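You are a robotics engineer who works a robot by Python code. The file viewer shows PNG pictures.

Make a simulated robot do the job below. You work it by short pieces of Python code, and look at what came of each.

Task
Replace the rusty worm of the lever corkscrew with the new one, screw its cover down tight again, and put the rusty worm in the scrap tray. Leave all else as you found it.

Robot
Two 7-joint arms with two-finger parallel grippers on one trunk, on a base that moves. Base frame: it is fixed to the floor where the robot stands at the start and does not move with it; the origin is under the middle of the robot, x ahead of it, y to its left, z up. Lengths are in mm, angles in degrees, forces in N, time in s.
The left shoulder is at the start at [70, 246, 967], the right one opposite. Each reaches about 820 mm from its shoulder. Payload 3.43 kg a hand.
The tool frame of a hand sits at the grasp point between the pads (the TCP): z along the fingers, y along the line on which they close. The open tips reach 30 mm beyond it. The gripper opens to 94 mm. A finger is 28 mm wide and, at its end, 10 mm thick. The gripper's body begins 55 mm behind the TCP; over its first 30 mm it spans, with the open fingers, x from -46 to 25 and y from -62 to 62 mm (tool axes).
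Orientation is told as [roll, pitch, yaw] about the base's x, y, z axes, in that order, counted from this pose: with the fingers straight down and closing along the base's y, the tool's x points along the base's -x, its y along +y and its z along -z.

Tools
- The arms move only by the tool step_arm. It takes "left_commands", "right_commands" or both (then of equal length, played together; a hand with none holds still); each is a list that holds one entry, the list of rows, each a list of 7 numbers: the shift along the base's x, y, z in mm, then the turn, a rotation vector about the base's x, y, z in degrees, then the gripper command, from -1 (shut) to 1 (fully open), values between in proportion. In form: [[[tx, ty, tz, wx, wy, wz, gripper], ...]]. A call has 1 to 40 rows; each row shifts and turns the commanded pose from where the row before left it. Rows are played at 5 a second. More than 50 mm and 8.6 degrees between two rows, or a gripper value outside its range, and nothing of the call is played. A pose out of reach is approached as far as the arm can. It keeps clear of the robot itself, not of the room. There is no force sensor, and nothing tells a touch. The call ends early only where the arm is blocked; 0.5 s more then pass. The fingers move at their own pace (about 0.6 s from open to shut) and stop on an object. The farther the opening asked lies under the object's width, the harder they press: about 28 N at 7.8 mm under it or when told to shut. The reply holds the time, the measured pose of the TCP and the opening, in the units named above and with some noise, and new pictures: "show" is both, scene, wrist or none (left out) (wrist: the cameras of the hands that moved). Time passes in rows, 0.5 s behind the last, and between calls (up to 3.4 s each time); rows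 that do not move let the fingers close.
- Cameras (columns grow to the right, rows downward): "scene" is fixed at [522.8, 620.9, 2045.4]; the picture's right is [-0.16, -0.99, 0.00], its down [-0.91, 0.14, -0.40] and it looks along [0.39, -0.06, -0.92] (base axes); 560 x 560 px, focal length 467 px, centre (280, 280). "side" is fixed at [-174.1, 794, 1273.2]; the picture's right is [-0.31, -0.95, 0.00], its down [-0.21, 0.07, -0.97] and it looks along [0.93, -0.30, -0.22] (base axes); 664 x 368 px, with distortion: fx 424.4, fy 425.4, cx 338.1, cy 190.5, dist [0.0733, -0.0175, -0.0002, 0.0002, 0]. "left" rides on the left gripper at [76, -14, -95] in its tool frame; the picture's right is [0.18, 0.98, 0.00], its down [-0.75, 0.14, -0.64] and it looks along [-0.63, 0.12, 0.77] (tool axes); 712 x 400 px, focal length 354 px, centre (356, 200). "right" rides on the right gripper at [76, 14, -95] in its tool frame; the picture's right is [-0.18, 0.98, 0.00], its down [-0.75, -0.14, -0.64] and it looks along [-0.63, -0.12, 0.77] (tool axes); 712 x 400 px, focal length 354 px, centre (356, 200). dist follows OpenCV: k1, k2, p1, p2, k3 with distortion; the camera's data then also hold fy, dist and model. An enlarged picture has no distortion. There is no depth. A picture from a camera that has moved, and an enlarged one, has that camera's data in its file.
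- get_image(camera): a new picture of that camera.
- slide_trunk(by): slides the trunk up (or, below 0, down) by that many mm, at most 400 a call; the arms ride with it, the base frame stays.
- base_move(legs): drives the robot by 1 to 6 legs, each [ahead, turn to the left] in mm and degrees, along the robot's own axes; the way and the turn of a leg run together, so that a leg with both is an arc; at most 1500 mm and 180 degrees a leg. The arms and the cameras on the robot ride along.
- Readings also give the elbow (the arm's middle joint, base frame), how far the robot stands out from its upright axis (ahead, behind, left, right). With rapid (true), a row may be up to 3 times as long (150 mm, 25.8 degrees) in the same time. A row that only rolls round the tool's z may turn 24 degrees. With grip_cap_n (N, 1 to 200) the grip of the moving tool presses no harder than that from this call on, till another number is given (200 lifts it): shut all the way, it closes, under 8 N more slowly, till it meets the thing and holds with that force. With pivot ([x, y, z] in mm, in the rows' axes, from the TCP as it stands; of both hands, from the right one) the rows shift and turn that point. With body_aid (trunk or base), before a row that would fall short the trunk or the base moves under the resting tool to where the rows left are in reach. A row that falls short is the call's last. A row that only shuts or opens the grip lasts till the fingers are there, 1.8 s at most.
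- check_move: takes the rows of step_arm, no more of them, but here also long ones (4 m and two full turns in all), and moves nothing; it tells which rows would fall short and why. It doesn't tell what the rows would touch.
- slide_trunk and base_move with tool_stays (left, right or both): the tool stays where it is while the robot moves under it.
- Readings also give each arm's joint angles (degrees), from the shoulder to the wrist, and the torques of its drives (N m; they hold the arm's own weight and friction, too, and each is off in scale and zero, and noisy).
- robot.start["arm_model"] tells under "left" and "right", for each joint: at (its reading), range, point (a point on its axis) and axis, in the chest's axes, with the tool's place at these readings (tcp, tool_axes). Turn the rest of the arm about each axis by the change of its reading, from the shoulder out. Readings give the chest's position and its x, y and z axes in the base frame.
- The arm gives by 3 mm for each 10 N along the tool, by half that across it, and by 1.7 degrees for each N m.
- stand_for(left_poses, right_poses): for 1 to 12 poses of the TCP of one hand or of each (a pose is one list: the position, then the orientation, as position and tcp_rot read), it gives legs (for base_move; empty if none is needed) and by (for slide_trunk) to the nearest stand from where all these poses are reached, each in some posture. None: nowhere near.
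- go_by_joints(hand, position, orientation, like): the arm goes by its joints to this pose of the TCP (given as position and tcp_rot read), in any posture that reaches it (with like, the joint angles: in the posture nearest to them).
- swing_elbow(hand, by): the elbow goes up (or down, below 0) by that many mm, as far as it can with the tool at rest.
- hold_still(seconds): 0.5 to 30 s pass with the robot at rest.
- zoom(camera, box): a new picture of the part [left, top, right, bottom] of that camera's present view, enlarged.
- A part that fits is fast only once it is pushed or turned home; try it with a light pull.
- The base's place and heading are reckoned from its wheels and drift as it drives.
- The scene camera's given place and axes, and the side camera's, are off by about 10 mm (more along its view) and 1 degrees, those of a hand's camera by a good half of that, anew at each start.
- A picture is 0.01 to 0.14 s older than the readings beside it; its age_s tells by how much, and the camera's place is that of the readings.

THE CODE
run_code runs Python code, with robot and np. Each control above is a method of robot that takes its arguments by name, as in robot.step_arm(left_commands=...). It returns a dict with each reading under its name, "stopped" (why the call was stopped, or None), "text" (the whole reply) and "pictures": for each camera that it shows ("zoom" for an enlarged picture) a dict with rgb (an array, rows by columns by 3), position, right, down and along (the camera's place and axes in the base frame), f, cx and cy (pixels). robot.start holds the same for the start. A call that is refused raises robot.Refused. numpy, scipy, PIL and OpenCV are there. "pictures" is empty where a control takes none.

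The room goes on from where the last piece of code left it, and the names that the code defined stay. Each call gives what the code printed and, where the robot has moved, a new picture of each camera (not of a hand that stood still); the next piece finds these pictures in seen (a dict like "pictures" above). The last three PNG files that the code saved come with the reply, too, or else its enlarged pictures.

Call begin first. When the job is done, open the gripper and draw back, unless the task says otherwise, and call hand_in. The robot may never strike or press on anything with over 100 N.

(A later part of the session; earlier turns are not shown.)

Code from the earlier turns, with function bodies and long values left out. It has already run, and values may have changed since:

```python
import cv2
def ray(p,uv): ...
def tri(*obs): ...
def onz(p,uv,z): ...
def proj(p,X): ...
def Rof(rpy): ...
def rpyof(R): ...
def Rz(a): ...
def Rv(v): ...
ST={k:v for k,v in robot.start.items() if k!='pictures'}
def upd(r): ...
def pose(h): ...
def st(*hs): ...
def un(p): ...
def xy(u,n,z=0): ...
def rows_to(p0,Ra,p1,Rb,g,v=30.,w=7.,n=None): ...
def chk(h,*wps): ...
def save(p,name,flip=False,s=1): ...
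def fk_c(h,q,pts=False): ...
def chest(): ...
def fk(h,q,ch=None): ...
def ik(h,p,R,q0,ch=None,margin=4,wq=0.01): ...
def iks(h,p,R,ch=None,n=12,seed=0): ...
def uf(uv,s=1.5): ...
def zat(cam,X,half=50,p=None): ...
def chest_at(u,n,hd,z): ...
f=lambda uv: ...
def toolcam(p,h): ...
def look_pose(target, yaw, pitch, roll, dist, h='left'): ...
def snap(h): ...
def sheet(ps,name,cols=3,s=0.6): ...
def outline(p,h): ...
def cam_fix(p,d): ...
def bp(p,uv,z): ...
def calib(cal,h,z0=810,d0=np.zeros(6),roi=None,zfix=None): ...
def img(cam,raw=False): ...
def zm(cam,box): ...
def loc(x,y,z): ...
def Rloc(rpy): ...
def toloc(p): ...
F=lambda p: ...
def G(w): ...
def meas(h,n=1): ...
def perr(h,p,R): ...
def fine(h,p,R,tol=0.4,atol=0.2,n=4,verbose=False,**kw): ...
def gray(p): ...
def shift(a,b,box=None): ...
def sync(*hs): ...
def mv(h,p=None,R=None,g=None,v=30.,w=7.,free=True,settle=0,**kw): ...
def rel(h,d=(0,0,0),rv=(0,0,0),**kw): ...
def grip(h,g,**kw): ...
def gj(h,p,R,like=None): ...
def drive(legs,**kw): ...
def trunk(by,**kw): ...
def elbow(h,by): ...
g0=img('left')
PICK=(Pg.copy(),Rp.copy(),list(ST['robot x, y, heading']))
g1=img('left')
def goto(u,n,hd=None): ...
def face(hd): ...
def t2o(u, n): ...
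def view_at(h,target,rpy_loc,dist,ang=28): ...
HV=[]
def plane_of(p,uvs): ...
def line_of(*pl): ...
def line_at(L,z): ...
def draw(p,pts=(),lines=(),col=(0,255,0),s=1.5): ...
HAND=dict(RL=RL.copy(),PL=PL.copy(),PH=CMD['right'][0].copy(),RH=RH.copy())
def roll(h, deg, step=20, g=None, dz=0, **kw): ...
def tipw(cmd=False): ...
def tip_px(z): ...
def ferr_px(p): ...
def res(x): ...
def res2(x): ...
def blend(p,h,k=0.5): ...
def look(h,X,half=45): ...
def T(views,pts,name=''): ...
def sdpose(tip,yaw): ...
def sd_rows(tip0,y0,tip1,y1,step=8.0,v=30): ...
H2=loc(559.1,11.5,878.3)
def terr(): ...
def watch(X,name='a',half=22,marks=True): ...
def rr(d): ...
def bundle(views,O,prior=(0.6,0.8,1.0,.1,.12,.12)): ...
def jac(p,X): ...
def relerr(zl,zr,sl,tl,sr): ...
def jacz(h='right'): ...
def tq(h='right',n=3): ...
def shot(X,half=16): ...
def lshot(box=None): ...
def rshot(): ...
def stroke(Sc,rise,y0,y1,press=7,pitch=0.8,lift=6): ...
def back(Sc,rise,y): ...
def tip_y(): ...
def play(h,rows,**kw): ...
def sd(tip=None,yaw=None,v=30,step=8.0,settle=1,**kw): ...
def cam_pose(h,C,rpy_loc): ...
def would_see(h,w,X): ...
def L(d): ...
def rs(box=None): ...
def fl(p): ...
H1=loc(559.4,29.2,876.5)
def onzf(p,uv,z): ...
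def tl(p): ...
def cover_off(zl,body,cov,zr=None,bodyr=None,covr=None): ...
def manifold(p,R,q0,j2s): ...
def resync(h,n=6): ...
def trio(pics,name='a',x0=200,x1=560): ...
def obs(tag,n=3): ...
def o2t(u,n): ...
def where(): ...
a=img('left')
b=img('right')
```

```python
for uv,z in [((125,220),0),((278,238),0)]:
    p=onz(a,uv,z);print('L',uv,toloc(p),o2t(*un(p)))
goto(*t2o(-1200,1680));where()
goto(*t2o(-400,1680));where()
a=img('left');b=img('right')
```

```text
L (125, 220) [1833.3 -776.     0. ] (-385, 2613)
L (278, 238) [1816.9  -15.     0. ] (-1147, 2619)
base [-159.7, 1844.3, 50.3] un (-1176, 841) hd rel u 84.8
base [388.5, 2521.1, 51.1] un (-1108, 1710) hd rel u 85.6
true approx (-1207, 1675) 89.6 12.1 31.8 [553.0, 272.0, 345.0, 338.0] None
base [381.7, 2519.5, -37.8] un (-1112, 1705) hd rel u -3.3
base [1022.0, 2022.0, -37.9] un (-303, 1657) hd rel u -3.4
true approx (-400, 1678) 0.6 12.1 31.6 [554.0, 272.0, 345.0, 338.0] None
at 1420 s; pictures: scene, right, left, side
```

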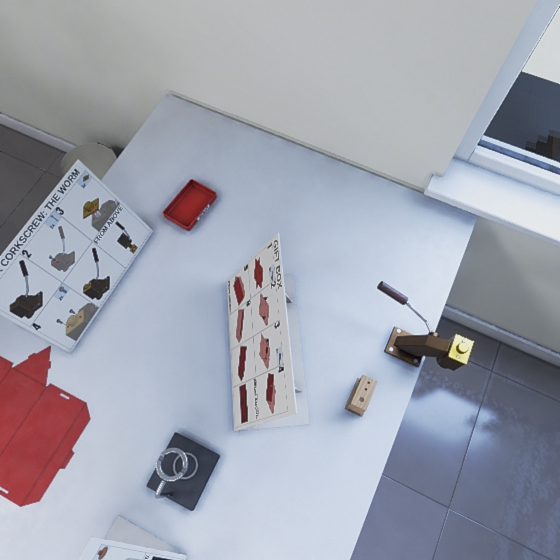

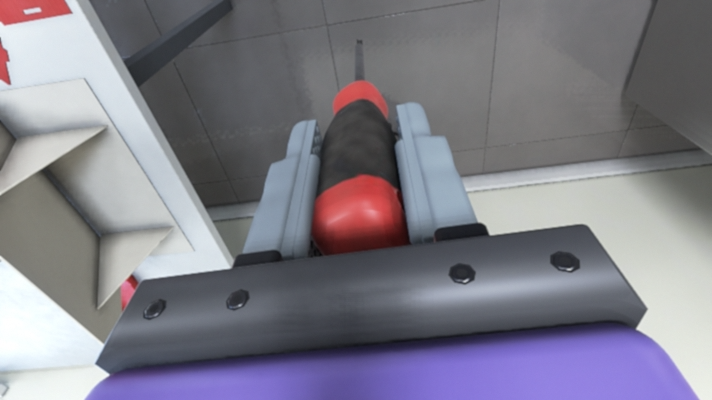

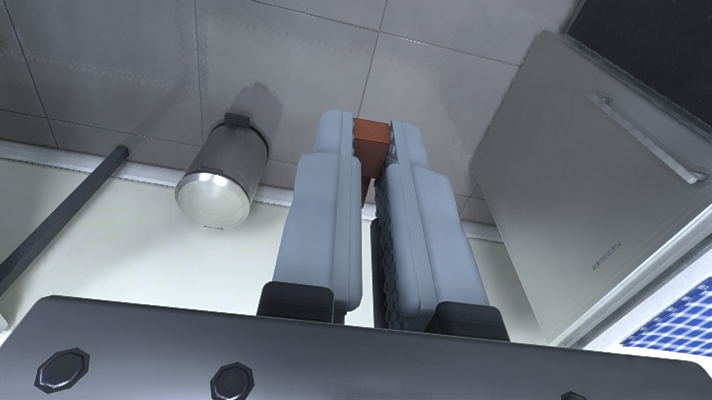

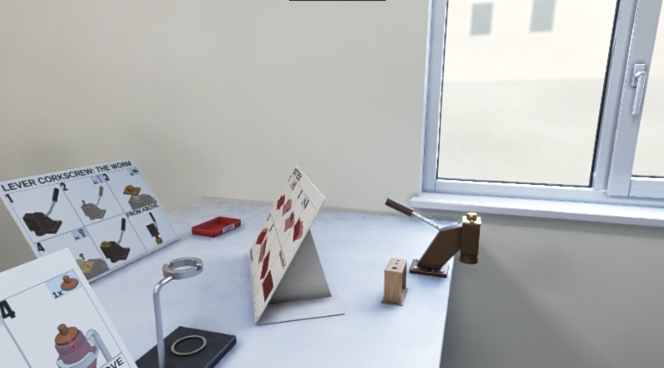

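```python
for nm,uv,z in [('edge',(78,0),800),('edge',(222,250),800),('leg',(225,5),0),('sheet base',(83,79),800),('sheet base',(193,250),800),('fridge',(625,97),0),('wall',(470,175),0)]:
    p=onz(b,uv,z);print('R',nm,toloc(p),o2t(*un(p)))
for nm,uv,z in [('pedal',(237,113),20),('bin L',(207,140),0),('bin R',(270,152),0),('leg',(122,150),0),('fridge',(545,32),0),('fridge',(472,165),0),('wall',(0,140),0),('wall',(490,223),0)]:
    p=onz(a,uv,z);print('L',nm,toloc(p),o2t(*un(p)))
```

```text
R edge [ 443.  -574.6  800. ] (49, 1108)
R edge [ 976.4 -594.4  800. ] (582, 1094)
R leg [ 592.4 -660.4    0. ] (199, 1024)
R sheet base [ 546.6 -644.2  800. ] (153, 1040)
R sheet base [ 963.8 -662.6  800. ] (571, 1026)
R fridge [1200.5  796.9    0. ] (792, 2488)
R wall [1484.   187.3    0. ] (1082, 1881)
L pedal [1117.1 -202.6   20. ] (719, 1488)
L bin L [1275.4 -334.5    0. ] (878, 1357)
L bin R [1285.2  -75.6    0. ] (885, 1616)
L leg [1393.5 -694.7    0. ] (1001, 998)
L fridge [633.3 820.2   0. ] (225, 2505)
L fridge [1187.1  789.2    0. ] (779, 2480)
L wall [ 1437.9 -1186.7     0. ] (1050, 506)
L wall [1497.6 1011.1    0. ] (1087, 2705)
at 1420 s; pictures: none, as the robot has not moved
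```

```python
print(chk('right',(loc(470,-170,1315),Rloc([0,0,0]))))
mv('right',loc(470,-170,1315),Rloc([0,0,0]),v=15);print(ST['right_joint angles'],ST['stands out'])
goto(*t2o(350,1680));where()
face(-90-4-1.5);where()
a=img('left');b=img('right')
```

```text
every row is in reach
OFF right [-3.8  1.1 -1.1] [0.16 0.18 0.  ]
[169.1, 7.0, 19.9, 84.5, 23.6, -106.3, 52.5] [548.0, 272.0, 345.0, 336.0]
base [1022.4, 2021.7, -38.3] un (-303, 1657) hd rel u -3.8
base [1599.8, 1552.1, -38.7] un (439, 1597) hd rel u -4.2
true approx (344, 1670) -0.2 12.1 31.6 [546.0, 272.0, 345.0, 336.0] None
base [1603.1, 1551.4, -129.6] un (442, 1599) hd rel u -95.1
true approx (347, 1672) -91.1 12.1 31.6 [548.0, 272.0, 345.0, 336.0] None
at 1431 s; pictures: scene, right, left, side
```

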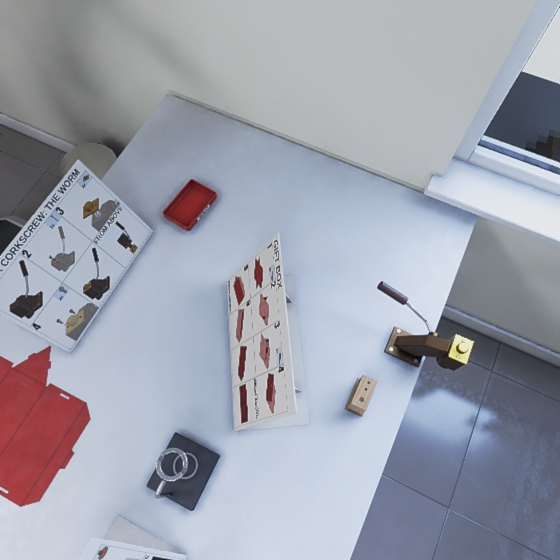

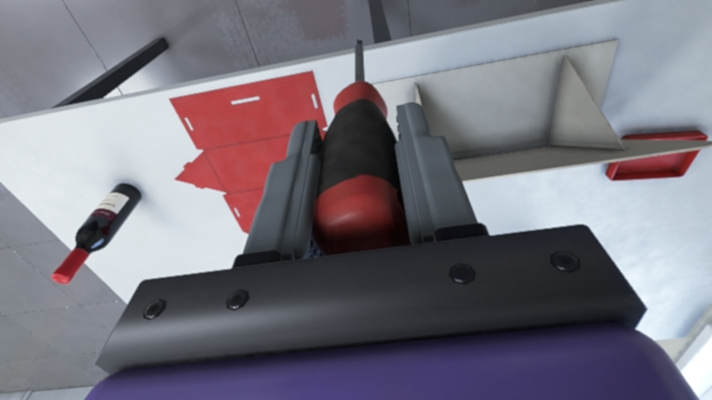

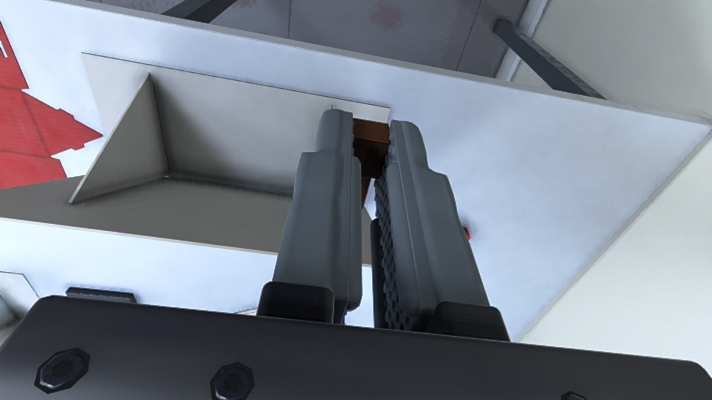

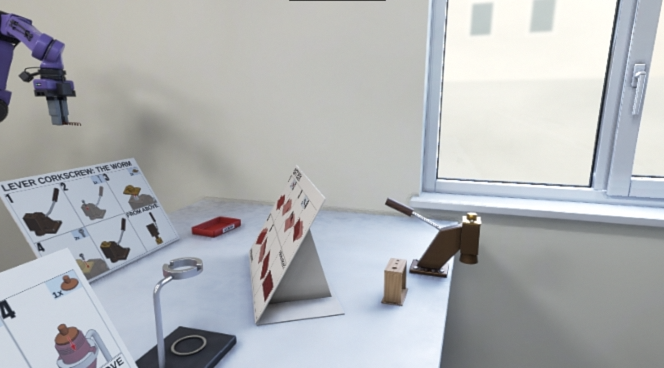

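```python
for nm,uv,z in [('edge',(0,122),800),('edge',(600,3),800),('leg',(383,42),0),('sheet base',(618,40),800),('tray',(622,137),820),('tray',(706,131),820),('tray',(684,176),820),('tray',(608,180),820),('sheet top',(712,140),1063),('sheet top',(462,180),1063)]:
    p=onz(b,uv,z);print('R',nm,toloc(p))
for nm,uv,z in [('edge',(40,0),800),('corner',(710,125),800),('wall edge',(515,345),800),('sheet base',(82,54),800),('sheet base',(389,107),800),('sheet top',(0,217),1063),('sheet top',(372,266),1063)]:
    p=onz(a,uv,z);print('L',nm,toloc(p))
print(toloc(xy(*t2o(719,1488))),toloc(xy(*t2o(885,1487))),toloc(xy(*t2o(199,1024))))
```

```text
R edge [ 588.4 -886.3  800. ]
R edge [573.9 194.4 800. ]
R leg [ 805.4 -127.7    0. ]
R sheet base [636.5 237.6 800. ]
R tray [816.9 283.4 820. ]
R tray [830.7 435.2 820. ]
R tray [937.4 437.3 820. ]
R tray [921.  285.1 820. ]
R sheet top [ 665.8  206.4 1063. ]
R sheet top [ 674.1  -72.8 1063. ]
L edge [ 580.7 -205.4  800. ]
L corner [569.5 720.3 800. ]
L wall edge [1233.4  745.4  800. ]
L sheet base [ 639.3 -174.4  800. ]
L sheet base [633.8 243.2 800. ]
L sheet top [ 676.3 -102.3 1063. ]
L sheet top [ 676.5  220.3 1063. ]
[176.5 374.9   0. ] [174.3 540.9   0. ] [ 650.4 -136.1    0. ]
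at 1431 s; pictures: none, as the robot has not moved
```

```python
drive([[260,0]]);where()
print(chk('left',(loc(560,400,1200),Rloc([0,0,-45])),(loc(617,398,1000),Rloc([0,0,-94])),(loc(617,398,836),Rloc([0,0,-94]))))
mv('left',loc(570,400,1200),Rloc([0,0,-45]),v=25,w=6)
print(ST['left_joint angles'],toloc(ST['left_elbow']),ST['stands out'])
a=img('left');b=img('right')
```

```text
base [1439.2, 1353.2, -130.0] un (420, 1342) hd rel u -95.5
true approx (343, 1414) -91.5 12.1 31.6 [547.0, 272.0, 345.0, 336.0] None
every row is in reach
[145.6, 32.5, 18.3, 67.7, -5.6, -101.4, -11.1] [ 236.6  396.8 1401.3] [628.0, 272.0, 467.0, 336.0]
at 1436 s; pictures: scene, right, left, side
```

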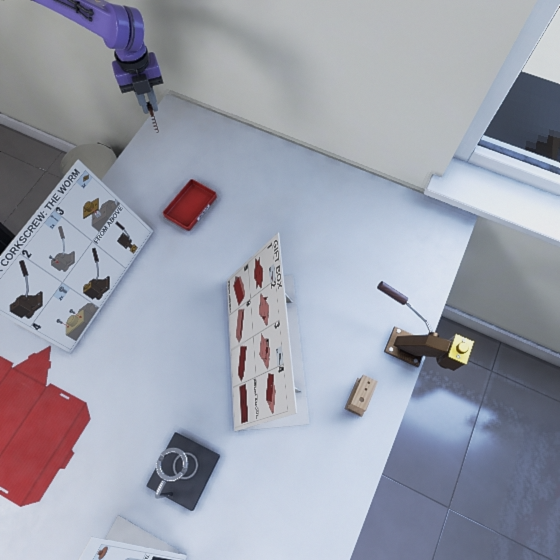

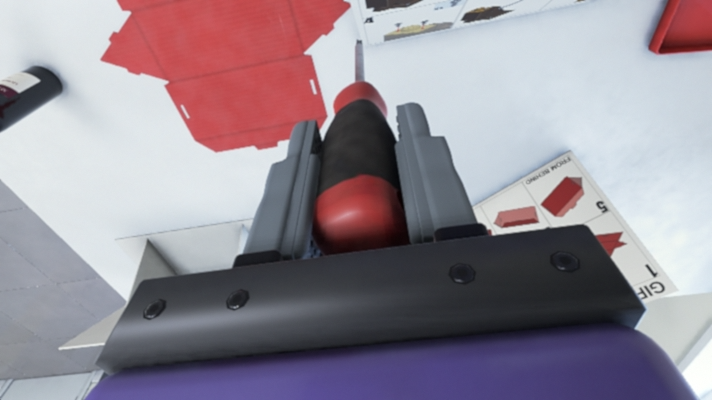

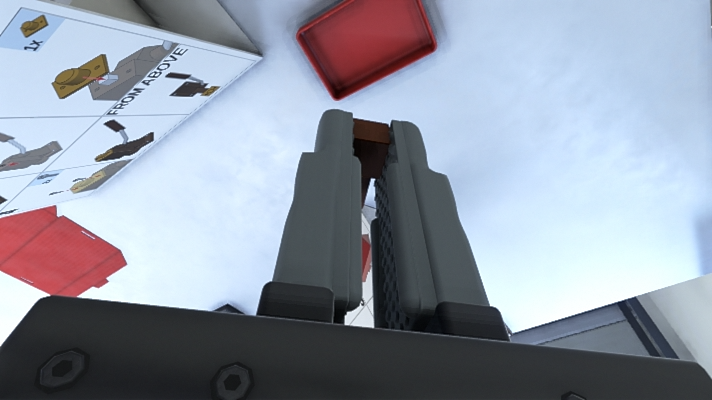

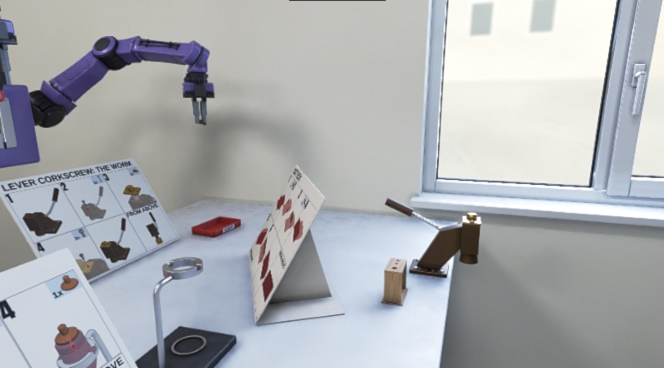

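```python
Q=np.array([toloc(onz(a,uv,822)) for uv in [(295,33),(336,101),(438,48)]]);print(Q)
tc_=(Q[0]+Q[2])/2;print(tc_)
mv('left',loc(tc_[0],tc_[1]+100,1020),Rloc([0,0,-94]),v=20,w=5)
print(ST['left_joint angles'],toloc(ST['left_elbow']),ST['stands out'])
a=img('left')
save(zm('scene',[0,150,200,350]),'a');save(zm('side',[170,200,270,255]),'b')
```

```text
[[567.9 306.1 822. ]
 [666.2 295.5 822. ]
 [681.5 441.8 822. ]]
[624.7  373.95 822.  ]
OFF left [-3.1  -0.1  -1.85] [0.01 0.12 0.1 ]
[111.7, 37.4, 32.9, 45.8, -20.0, -88.8, -74.8] [ 304.4  412.  1276.5] [678.0, 272.0, 574.0, 336.0]
at 1439 s; pictures: scene, left, side, a.png, b.png
```

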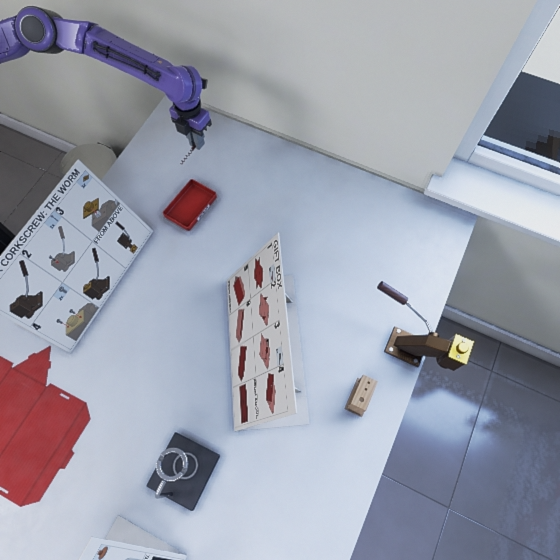

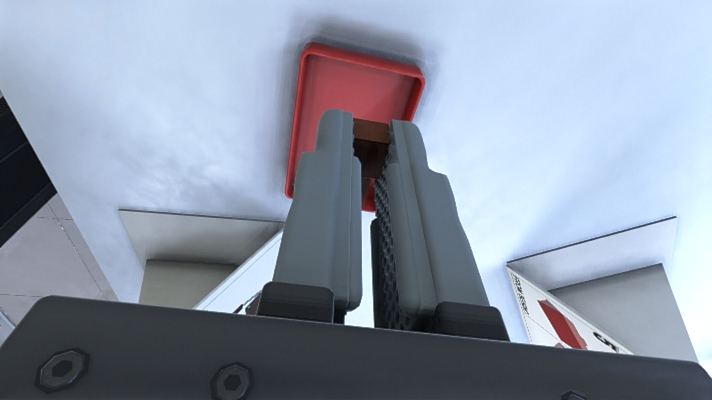

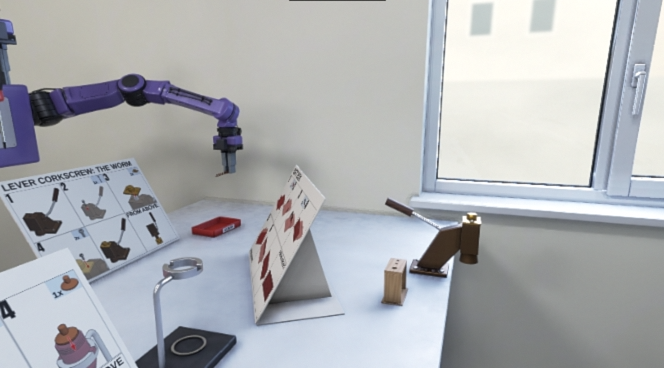

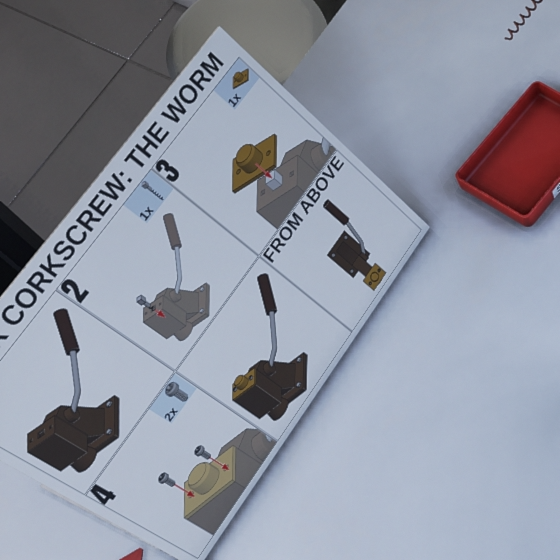

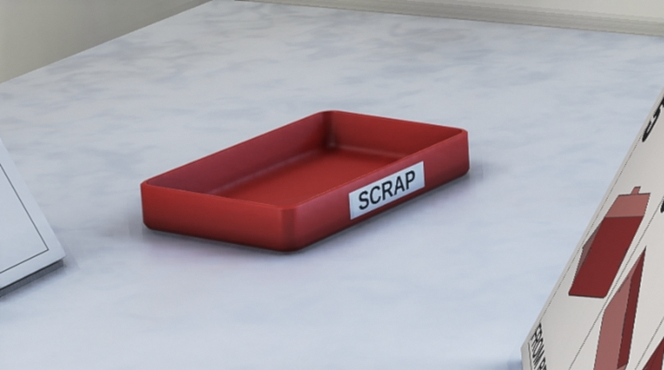

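```python
Q=np.array([toloc(onz(a,uv,822)) for uv in [(304,42),(427,68),(284,197)]]);print(Q)
tc_=(Q[1]+Q[2])/2;d_=Q[2]-Q[0];az=np.degrees(np.arctan2(d_[1],d_[0]));print(tc_,az)
ax=np.array([np.cos(np.radians(az)),np.sin(np.radians(az)),0]);gp=tc_-ax*32
mv('left',loc(gp[0],gp[1],900),Rloc([0,0,az]),v=20,w=4)
resync('left',3)
mv('left',loc(gp[0],gp[1],860),Rloc([0,0,az]),v=8,settle=1)
print(toloc(pose('left')[0]),ST['left_joint angles'],ST['chest position'],toloc(pose('right')[0]))
save(zm('scene',[150,160,240,250]),'a');save(zm('side',[170,190,270,245]),'b')
```

```text
[[584.2 459.  822. ]
 [679.7 450.5 822. ]
 [566.7 306.2 822. ]]
[623.2  378.35 822.  ] -96.53354935445094
[626.8 412.6 860.5] [93.9, 30.7, 34.7, 44.2, -25.0, -69.1, -79.6] [1438.5, 1349.7, 1211.4] [ 472.2 -164.2 1314.8]
at 1444 s; pictures: scene, left, side, a.png, b.png
```

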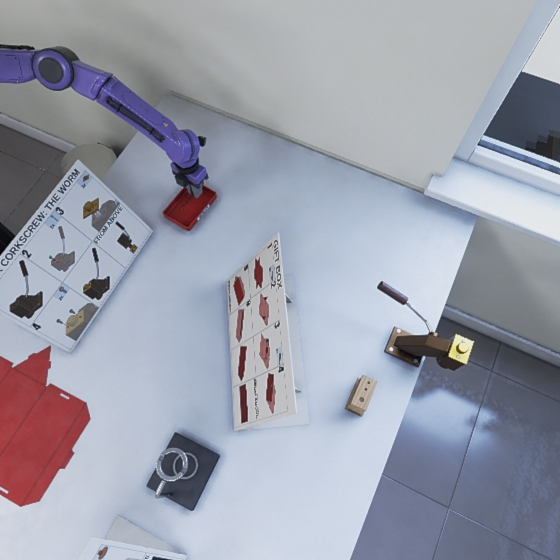

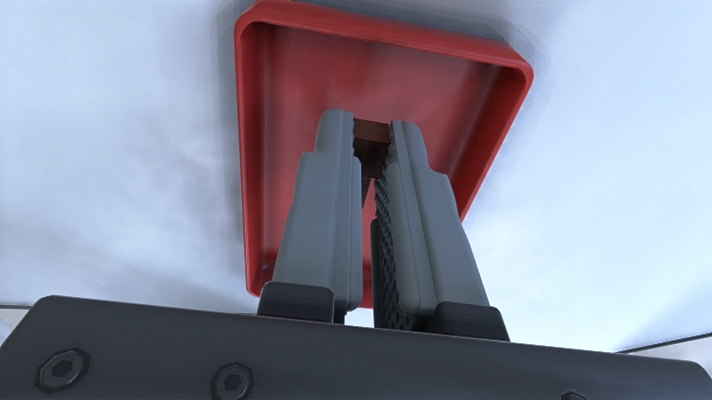

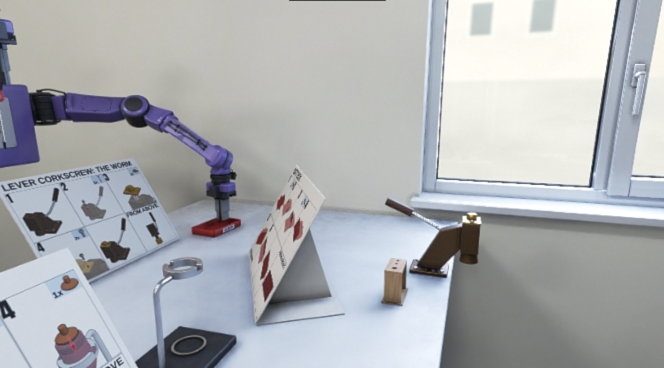

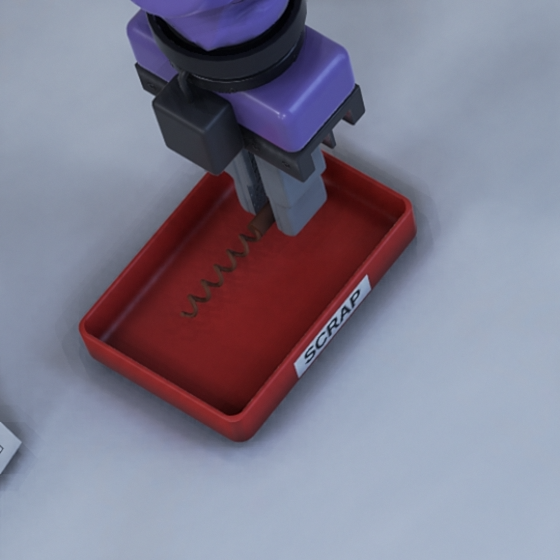

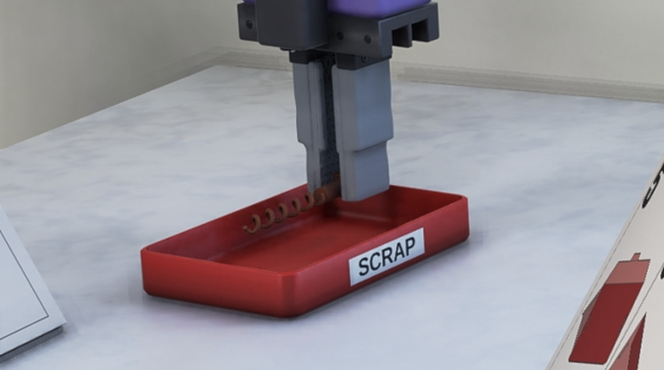

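```python
for z in (842,838,835.5):
    mv('left',loc(gp[0],gp[1],z),v=4,settle=1,free=False)
    print(z,toloc(pose('left')[0]),tq('left',2).round(2))
save(zm('side',[185,205,255,244]),'b')
print(grip('left',G(32)));upd(robot.hold_still(seconds=0.8));print(ST['left_opening'])
mv('left',loc(gp[0],gp[1],870),v=6,free=False)
mv('left',loc(gp[0],gp[1]+30,960),v=15,free=False,settle=1)
save(zm('scene',[150,160,240,250]),'a')
```

```text
842 [627.8 411.  842.4] [18.71  0.08  3.13 -4.14  0.04  0.06  0.11]
838 [626.7 412.4 838.5] [18.45  0.19  3.4  -4.06 -0.    0.05  0.13]
835.5 [627.5 411.7 835.7] [18.52  0.74  3.16 -4.5   0.02  0.03  0.08]
31.8
31.8
at 1455 s; pictures: scene, left, side, b.png, a.png
```

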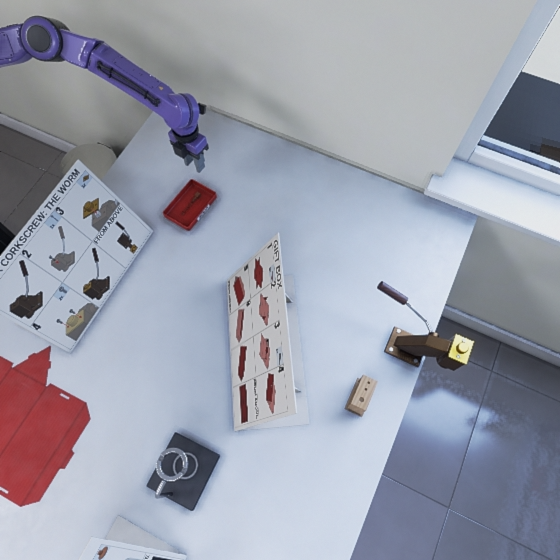

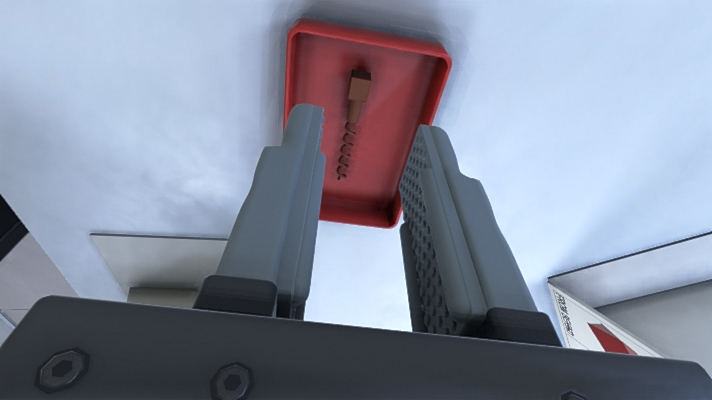

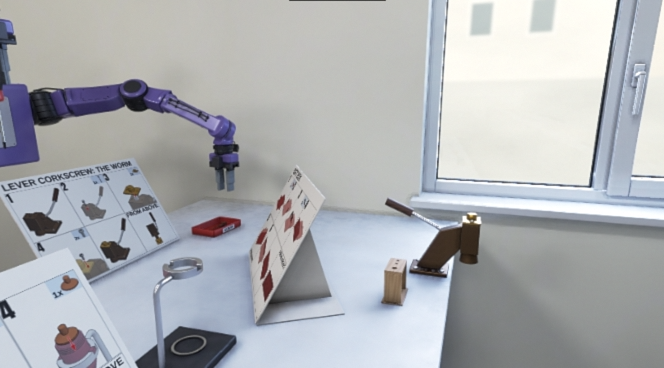

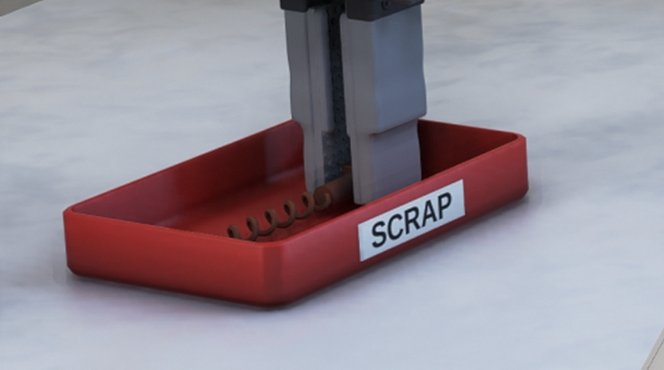

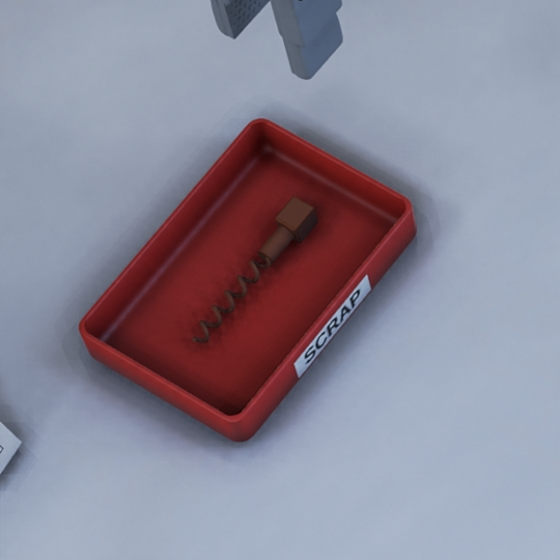

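```python
mv('left',loc(580,400,1200),Rloc([0,0,-45]),g=G(60),v=25,w=6)
mv('left',loc(490,170,1200),Rloc([0,0,0]),v=25,w=6)
print(ST['left_joint angles'],ST['stands out'])
drive([[-260,0]]);where()
for k,v in HAND.items(): print(k,v)
print(PICK)
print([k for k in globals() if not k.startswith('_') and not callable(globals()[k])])
```

```text
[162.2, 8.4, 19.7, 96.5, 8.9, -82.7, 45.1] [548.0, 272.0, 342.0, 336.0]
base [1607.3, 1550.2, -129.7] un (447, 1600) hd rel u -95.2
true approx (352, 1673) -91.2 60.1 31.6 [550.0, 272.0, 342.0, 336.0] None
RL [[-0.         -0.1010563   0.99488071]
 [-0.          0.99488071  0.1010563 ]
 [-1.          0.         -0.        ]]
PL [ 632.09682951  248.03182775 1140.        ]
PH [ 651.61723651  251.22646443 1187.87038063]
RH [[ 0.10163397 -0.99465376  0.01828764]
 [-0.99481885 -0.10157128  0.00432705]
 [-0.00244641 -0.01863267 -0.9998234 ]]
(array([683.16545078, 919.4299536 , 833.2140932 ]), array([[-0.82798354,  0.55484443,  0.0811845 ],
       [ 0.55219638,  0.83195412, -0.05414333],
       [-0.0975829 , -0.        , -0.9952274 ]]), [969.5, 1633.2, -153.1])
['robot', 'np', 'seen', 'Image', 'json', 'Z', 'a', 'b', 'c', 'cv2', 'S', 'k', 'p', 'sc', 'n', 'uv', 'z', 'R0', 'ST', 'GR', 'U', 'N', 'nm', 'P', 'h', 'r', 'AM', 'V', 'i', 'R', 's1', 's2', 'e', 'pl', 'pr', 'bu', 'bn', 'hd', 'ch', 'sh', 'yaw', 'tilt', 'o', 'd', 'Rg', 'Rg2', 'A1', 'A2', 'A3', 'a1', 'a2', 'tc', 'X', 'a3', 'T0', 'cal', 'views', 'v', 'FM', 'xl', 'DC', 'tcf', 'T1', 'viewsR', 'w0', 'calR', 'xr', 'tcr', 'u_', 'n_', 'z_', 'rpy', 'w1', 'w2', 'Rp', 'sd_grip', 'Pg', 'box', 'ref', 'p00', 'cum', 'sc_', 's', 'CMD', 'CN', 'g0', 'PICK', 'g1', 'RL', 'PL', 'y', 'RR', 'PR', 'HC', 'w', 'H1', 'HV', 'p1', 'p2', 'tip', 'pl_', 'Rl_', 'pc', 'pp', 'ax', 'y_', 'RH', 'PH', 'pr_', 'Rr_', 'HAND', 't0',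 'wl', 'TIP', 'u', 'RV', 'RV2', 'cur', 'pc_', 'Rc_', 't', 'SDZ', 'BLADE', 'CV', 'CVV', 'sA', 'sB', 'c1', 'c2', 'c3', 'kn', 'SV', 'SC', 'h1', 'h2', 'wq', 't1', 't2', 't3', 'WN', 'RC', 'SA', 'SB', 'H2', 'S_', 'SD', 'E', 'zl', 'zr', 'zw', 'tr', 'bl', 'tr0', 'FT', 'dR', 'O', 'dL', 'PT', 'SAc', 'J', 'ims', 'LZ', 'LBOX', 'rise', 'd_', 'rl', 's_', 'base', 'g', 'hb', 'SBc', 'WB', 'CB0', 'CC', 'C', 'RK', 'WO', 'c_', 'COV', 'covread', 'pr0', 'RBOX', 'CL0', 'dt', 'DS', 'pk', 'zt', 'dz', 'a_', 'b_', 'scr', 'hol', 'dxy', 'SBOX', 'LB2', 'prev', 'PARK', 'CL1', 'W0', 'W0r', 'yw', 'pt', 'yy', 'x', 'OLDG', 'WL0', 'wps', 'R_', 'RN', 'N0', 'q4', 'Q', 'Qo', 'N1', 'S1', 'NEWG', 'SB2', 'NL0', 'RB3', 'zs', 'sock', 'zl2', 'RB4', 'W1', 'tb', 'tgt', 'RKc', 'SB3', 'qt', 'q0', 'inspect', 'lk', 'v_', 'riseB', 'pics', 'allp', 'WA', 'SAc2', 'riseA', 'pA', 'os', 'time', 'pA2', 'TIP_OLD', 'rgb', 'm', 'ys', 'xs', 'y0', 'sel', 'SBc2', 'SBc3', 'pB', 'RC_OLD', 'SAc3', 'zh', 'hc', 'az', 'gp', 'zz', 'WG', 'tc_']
at 1462 s; pictures: scene, right, left, side
```

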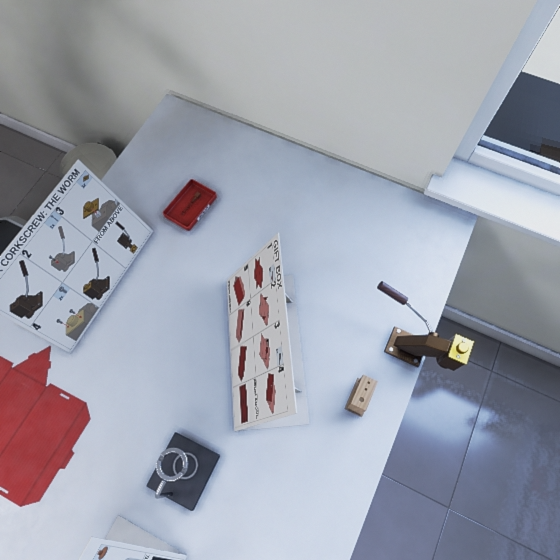

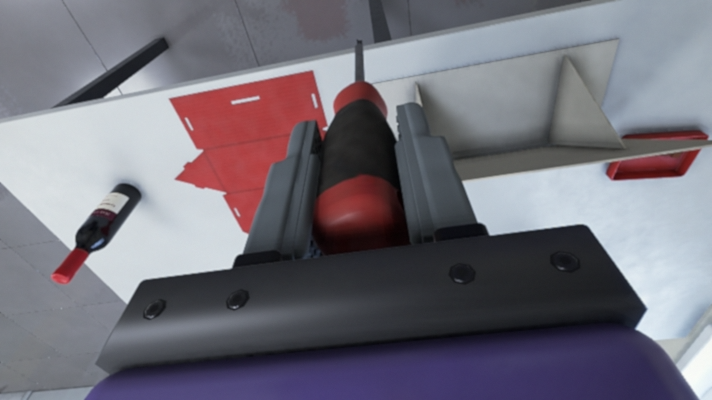

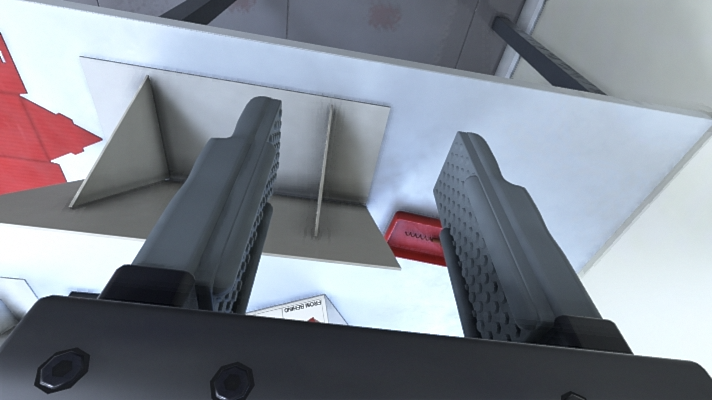

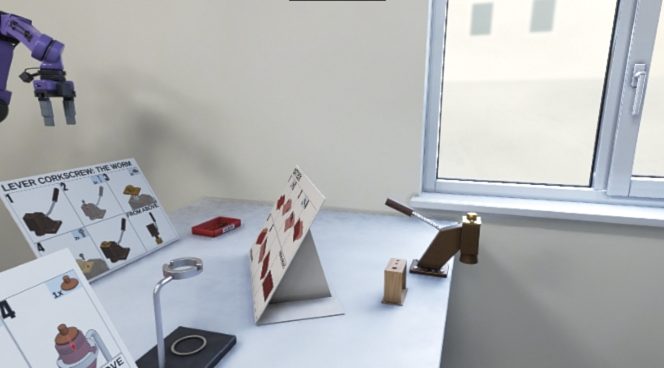

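```python
goto(*t2o(-100,1680));where()
face(-90-4-1.5);where()
a=img('left');b=img('right')
```

```text
base [1607.2, 1550.4, 140.3] un (446, 1600) hd rel u 174.8
base [1250.9, 1844.1, 140.4] un (-14, 1640) hd rel u 174.9
true approx (-111, 1681) 178.9 60.1 31.6 [547.0, 272.0, 342.0, 336.0] None
base [1247.5, 1845.3, -130.5] un (-17, 1639) hd rel u -96.0
true approx (-114, 1680) -92.0 60.1 31.6 [548.0, 272.0, 342.0, 335.0] None
at 1474 s; pictures: scene, right, left, side
```

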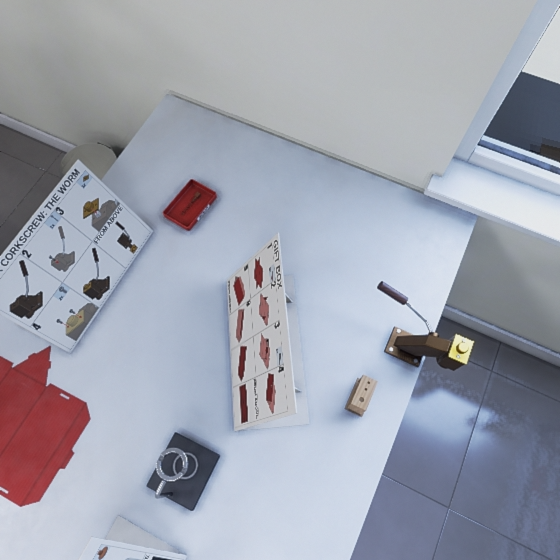

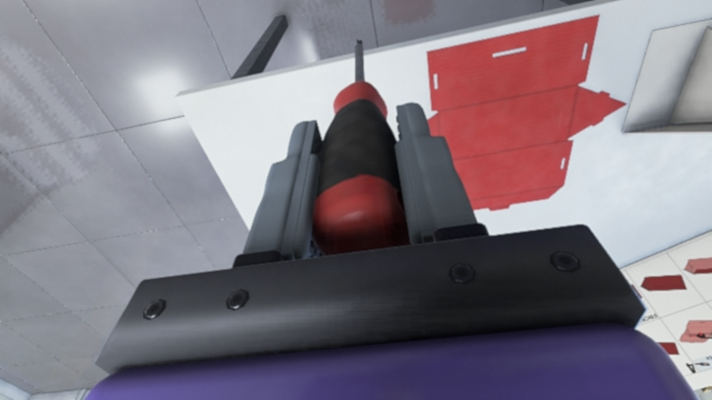

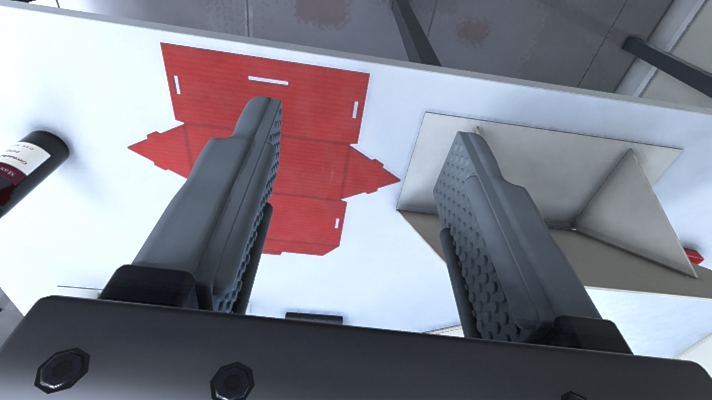

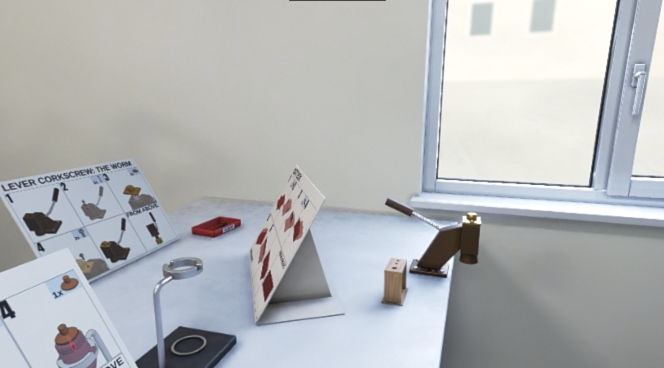

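```python
for nm,uv,z in [('edge',(60,10),800),('edge',(700,113),800),('bottle',(48,150),800),('sheet base',(426,112),800),('sheet front',(398,209),800),('redsheet',(161,43),800),('redsheet',(369,73),800),('ringbase',(286,312),815),('ringbase',(343,315),815)]:
    p=onz(a,uv,z);print('L',nm,toloc(p))
for nm,uv,z in [('corner',(177,96),800),('leg',(280,20),0)]:
    p=onz(b,uv,z);print('R',nm,toloc(p))
drive([[110,0]]);where()
RLh=Rloc([0,-90,-45]);AX=loc(520,-10,1140)
PLh=AX-RLh[:,2]*19.8
print(chk('left',(PLh-RLh[:,2]*90,RLh),(PLh,RLh)))
print(chk('right',(AX+[0,0,47.5],Rloc([0,0,21]))))
print(ST['left_joint angles'],ST['right_joint angles'])
for q,e in iks('left',PLh-RLh[:,2]*90,RLh): print(q,toloc(e))
```

```text
L edge [ 580.2 -187.8  800. ]
L edge [570.  687.3 800. ]
L bottle [ 797.7 -279.3  800. ]
L sheet base [635.4 290.9 800. ]
L sheet front [827.  296.5 800. ]
L redsheet [599.6 -73.6 800. ]
L redsheet [593.  197.8 800. ]
L ringbase [1171.5  111.7  815. ]
L ringbase [1161.8  244.9  815. ]
R corner [ 598.2 -530.1  800. ]
R leg [ 664.2 -493.7    0. ]
base [1179.3, 1764.1, -130.5] un (-27, 1534) hd rel u -96.0
true approx (-116, 1575) -92.0 60.1 31.6 [547.0, 272.0, 342.0, 336.0] None
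left hand would fall short: row 1 (row 1: joint 4 at its end (1 is at the shoulder); short by 37.0 mm and 30.0 degrees; another posture of the arm reaches the last pose; with body_aid the robot looks for a place from which the rows are in reach)
every row is in reach
[162.3, 8.4, 19.7, 96.6, 9.0, -82.6, 45.0] [169.1, 7.0, 19.9, 84.4, 23.7, -106.3, 52.4]
at 1477 s; pictures: scene, right, left, side
```

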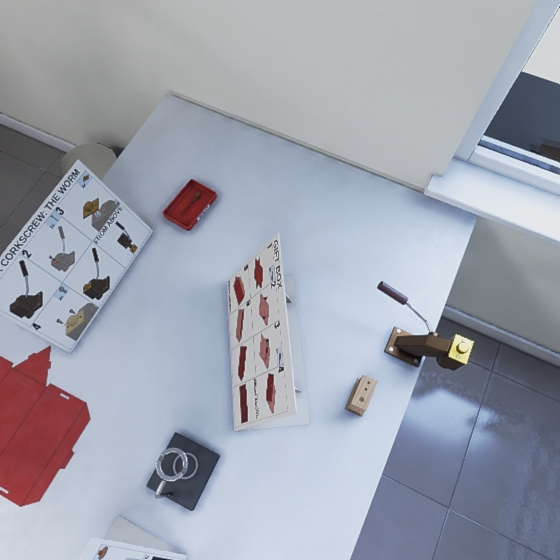

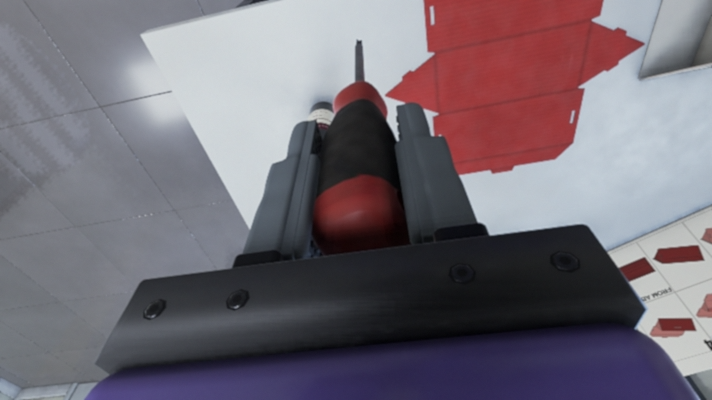

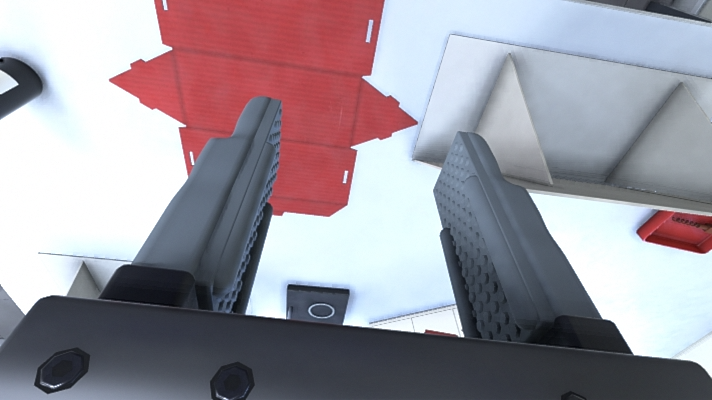

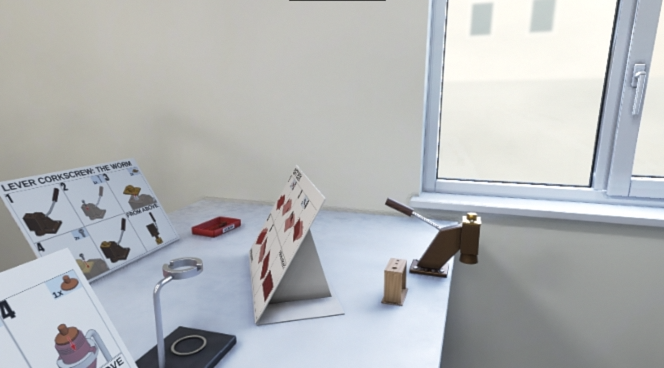

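```python
wps=[(loc(570,100,1180),Rloc([0,-45,-25])),(PLh,RLh)]
print(chk('left',*wps))
for q,e in iks('left',PLh,RLh): print(q,toloc(e))
for d in (30,60):
    print(d,chk('left',wps[0],(PLh+L([d,0,0]),RLh)),chk('right',(AX+L([d,0,170]),Rloc([0,0,21])),(AX+L([d,0,47.5]),Rloc([0,0,21]))))
```

```text
every row is in reach
[135.  24.  32. 129. -51.  64. -40.] [ 282.4  348.6 1386. ]
[106.  48.  60. 129. -41.  46. -69.] [ 283.9  440.7 1257. ]
[107.  47.  60. 129. -41.  46. -68.] [ 284.6  439.9 1258. ]
[ 95.  51.  72. 129. -36.  42. -78.] [ 279.1  451.  1219. ]
[ 99.  50.  68. 129. -38.  43. -75.] [ 281.   448.7 1232. ]
[ 73.  53.  94. 129. -25.  37. -97.] [ 265.3  456.3 1154. ]
30 every row is in reach every row is in reach
60 every row is in reach every row is in reach
at 1477 s; pictures: scene, side
```

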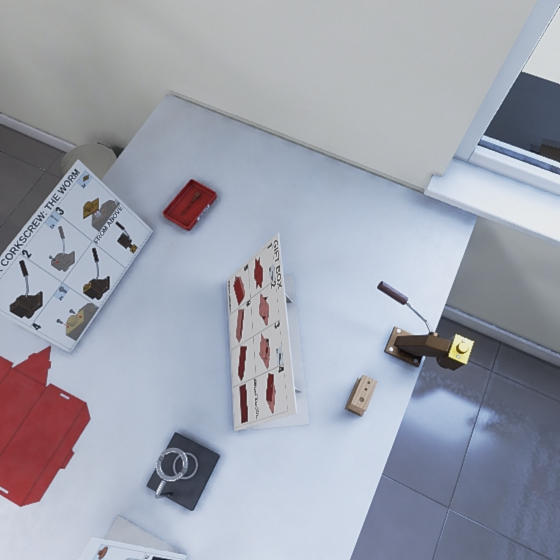

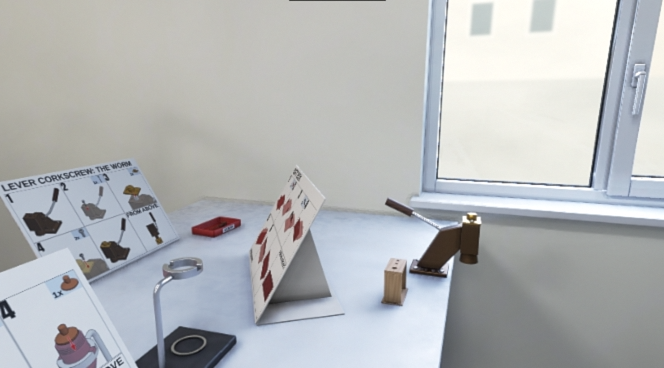

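```python
mv('right',loc(500,-200,1280),Rloc([0,0,21]),v=15,w=4)
p_,R_=pose('right');q=np.array(ST['right_joint angles']);print(q)
if q[1]<25:
    for lk in ([163,20,28,85,5,-102,50],[155,35,42,85,-6,-110,60]):
        r=gj('right',p_,R_,like=lk);print(ST['right_joint angles'],ST['stands out'])
mv('left',*wps[0],g=G(70),v=20,w=5);mv('left',PLh,RLh,v=15,w=5)
print(ST['left_joint angles'],toloc(ST['left_elbow']))
resync('left',3);mv('left',PLh,RLh,v=3)
RRh=Rloc([0,0,21])
mv('right',AX+RLh[:,2]*75+[0,0,65],RRh,v=15);print(ST['right_joint angles'],ST['stands out'])
resync('right',3)
st()
```

```text
[ 163.2   13.8   22.1   85.1   12.5 -101.3   30.3]
[156.5, 25.0, 36.7, 85.1, 1.0, -108.0, 43.6] [555.0, 272.0, 343.0, 430.0]
[153.2, 28.5, 42.6, 85.2, -2.3, -111.2, 48.5] [554.0, 272.0, 341.0, 448.0]
[147.0, 0.5, 20.3, 129.2, -52.3, 79.7, -22.8] [ 255.2  238.2 1435.6]
[134.0, 5.2, 46.8, 63.1, -2.3, -102.8, 48.3] [626.0, 272.0, 309.0, 330.0]
left [853.7, 1377.6, 1141.0] [99.7, -89.8, 84.9] open 69.9 q [147.3, 0.5, 20.2, 129.4, -52.4, 79.9, -23.3] elb [1192.2, 1414.2, 1441.2]
right [760.7, 1370.5, 1203.8] [0.2, 0.2, -109.5] open 31.6 q [134.1, 5.2, 46.8, 63.2, -2.4, -102.7, 48.3] elb [793.2, 1703.3, 1399.3]
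base [1179.3, 1764.0, -130.5] chest [1176.1, 1761.1, 1212.8] out [626.0, 272.0, 309.0, 329.0] t 1492.0
at 1492 s; pictures: scene, right, left, side
```

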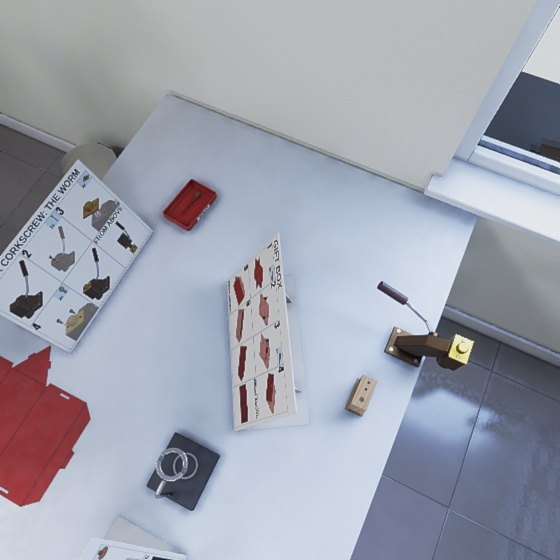

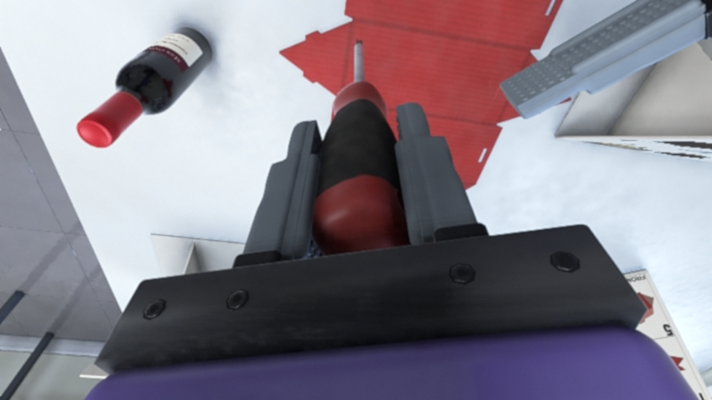

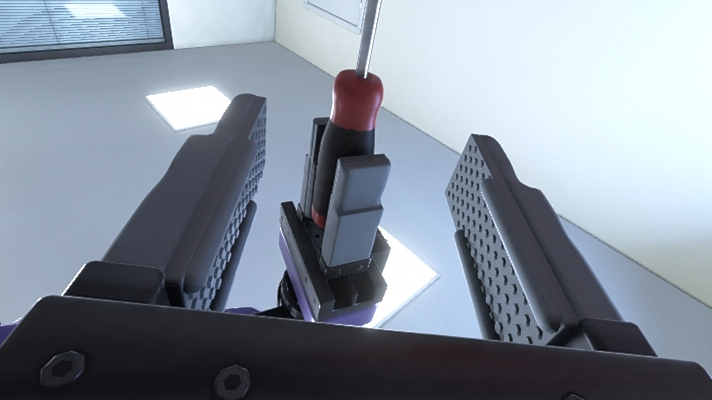

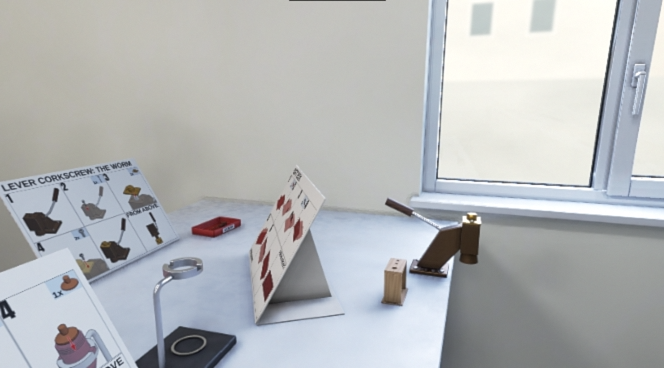

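```python
mv('right',AX+[0,0,60],RRh,v=8)
mv('right',AX+[0,0,48.5],RRh,v=4,settle=1)
upd(robot.hold_still(seconds=0.5))
pl_,Rl_=pose('left');pr_,Rr_=pose('right')
print('right TCP in left tool',(Rl_.T@(pr_-pl_)).round(1),'axis',(Rl_.T@Rr_[:,2]).round(3),'tip',(Rl_.T@(tipw()-pl_)).round(1))
a=img('left')
print(g0['rgb'].shape,g1['rgb'].shape,type(H1),type(H2),type(HV[0]))
save(np.vstack([a['rgb'],cv2.resize(g1['rgb'],(712,400))]),'a')
```

```text
right TCP in left tool [-47.7   2.2  20.5] axis [ 1.    -0.008  0.005] tip [121.7   1.   21.3]
(400, 712, 3) (400, 712, 3) <class 'numpy.ndarray'> <class 'numpy.ndarray'> <class 'dict'>
at 1496 s; pictures: scene, right, side, a.png
```

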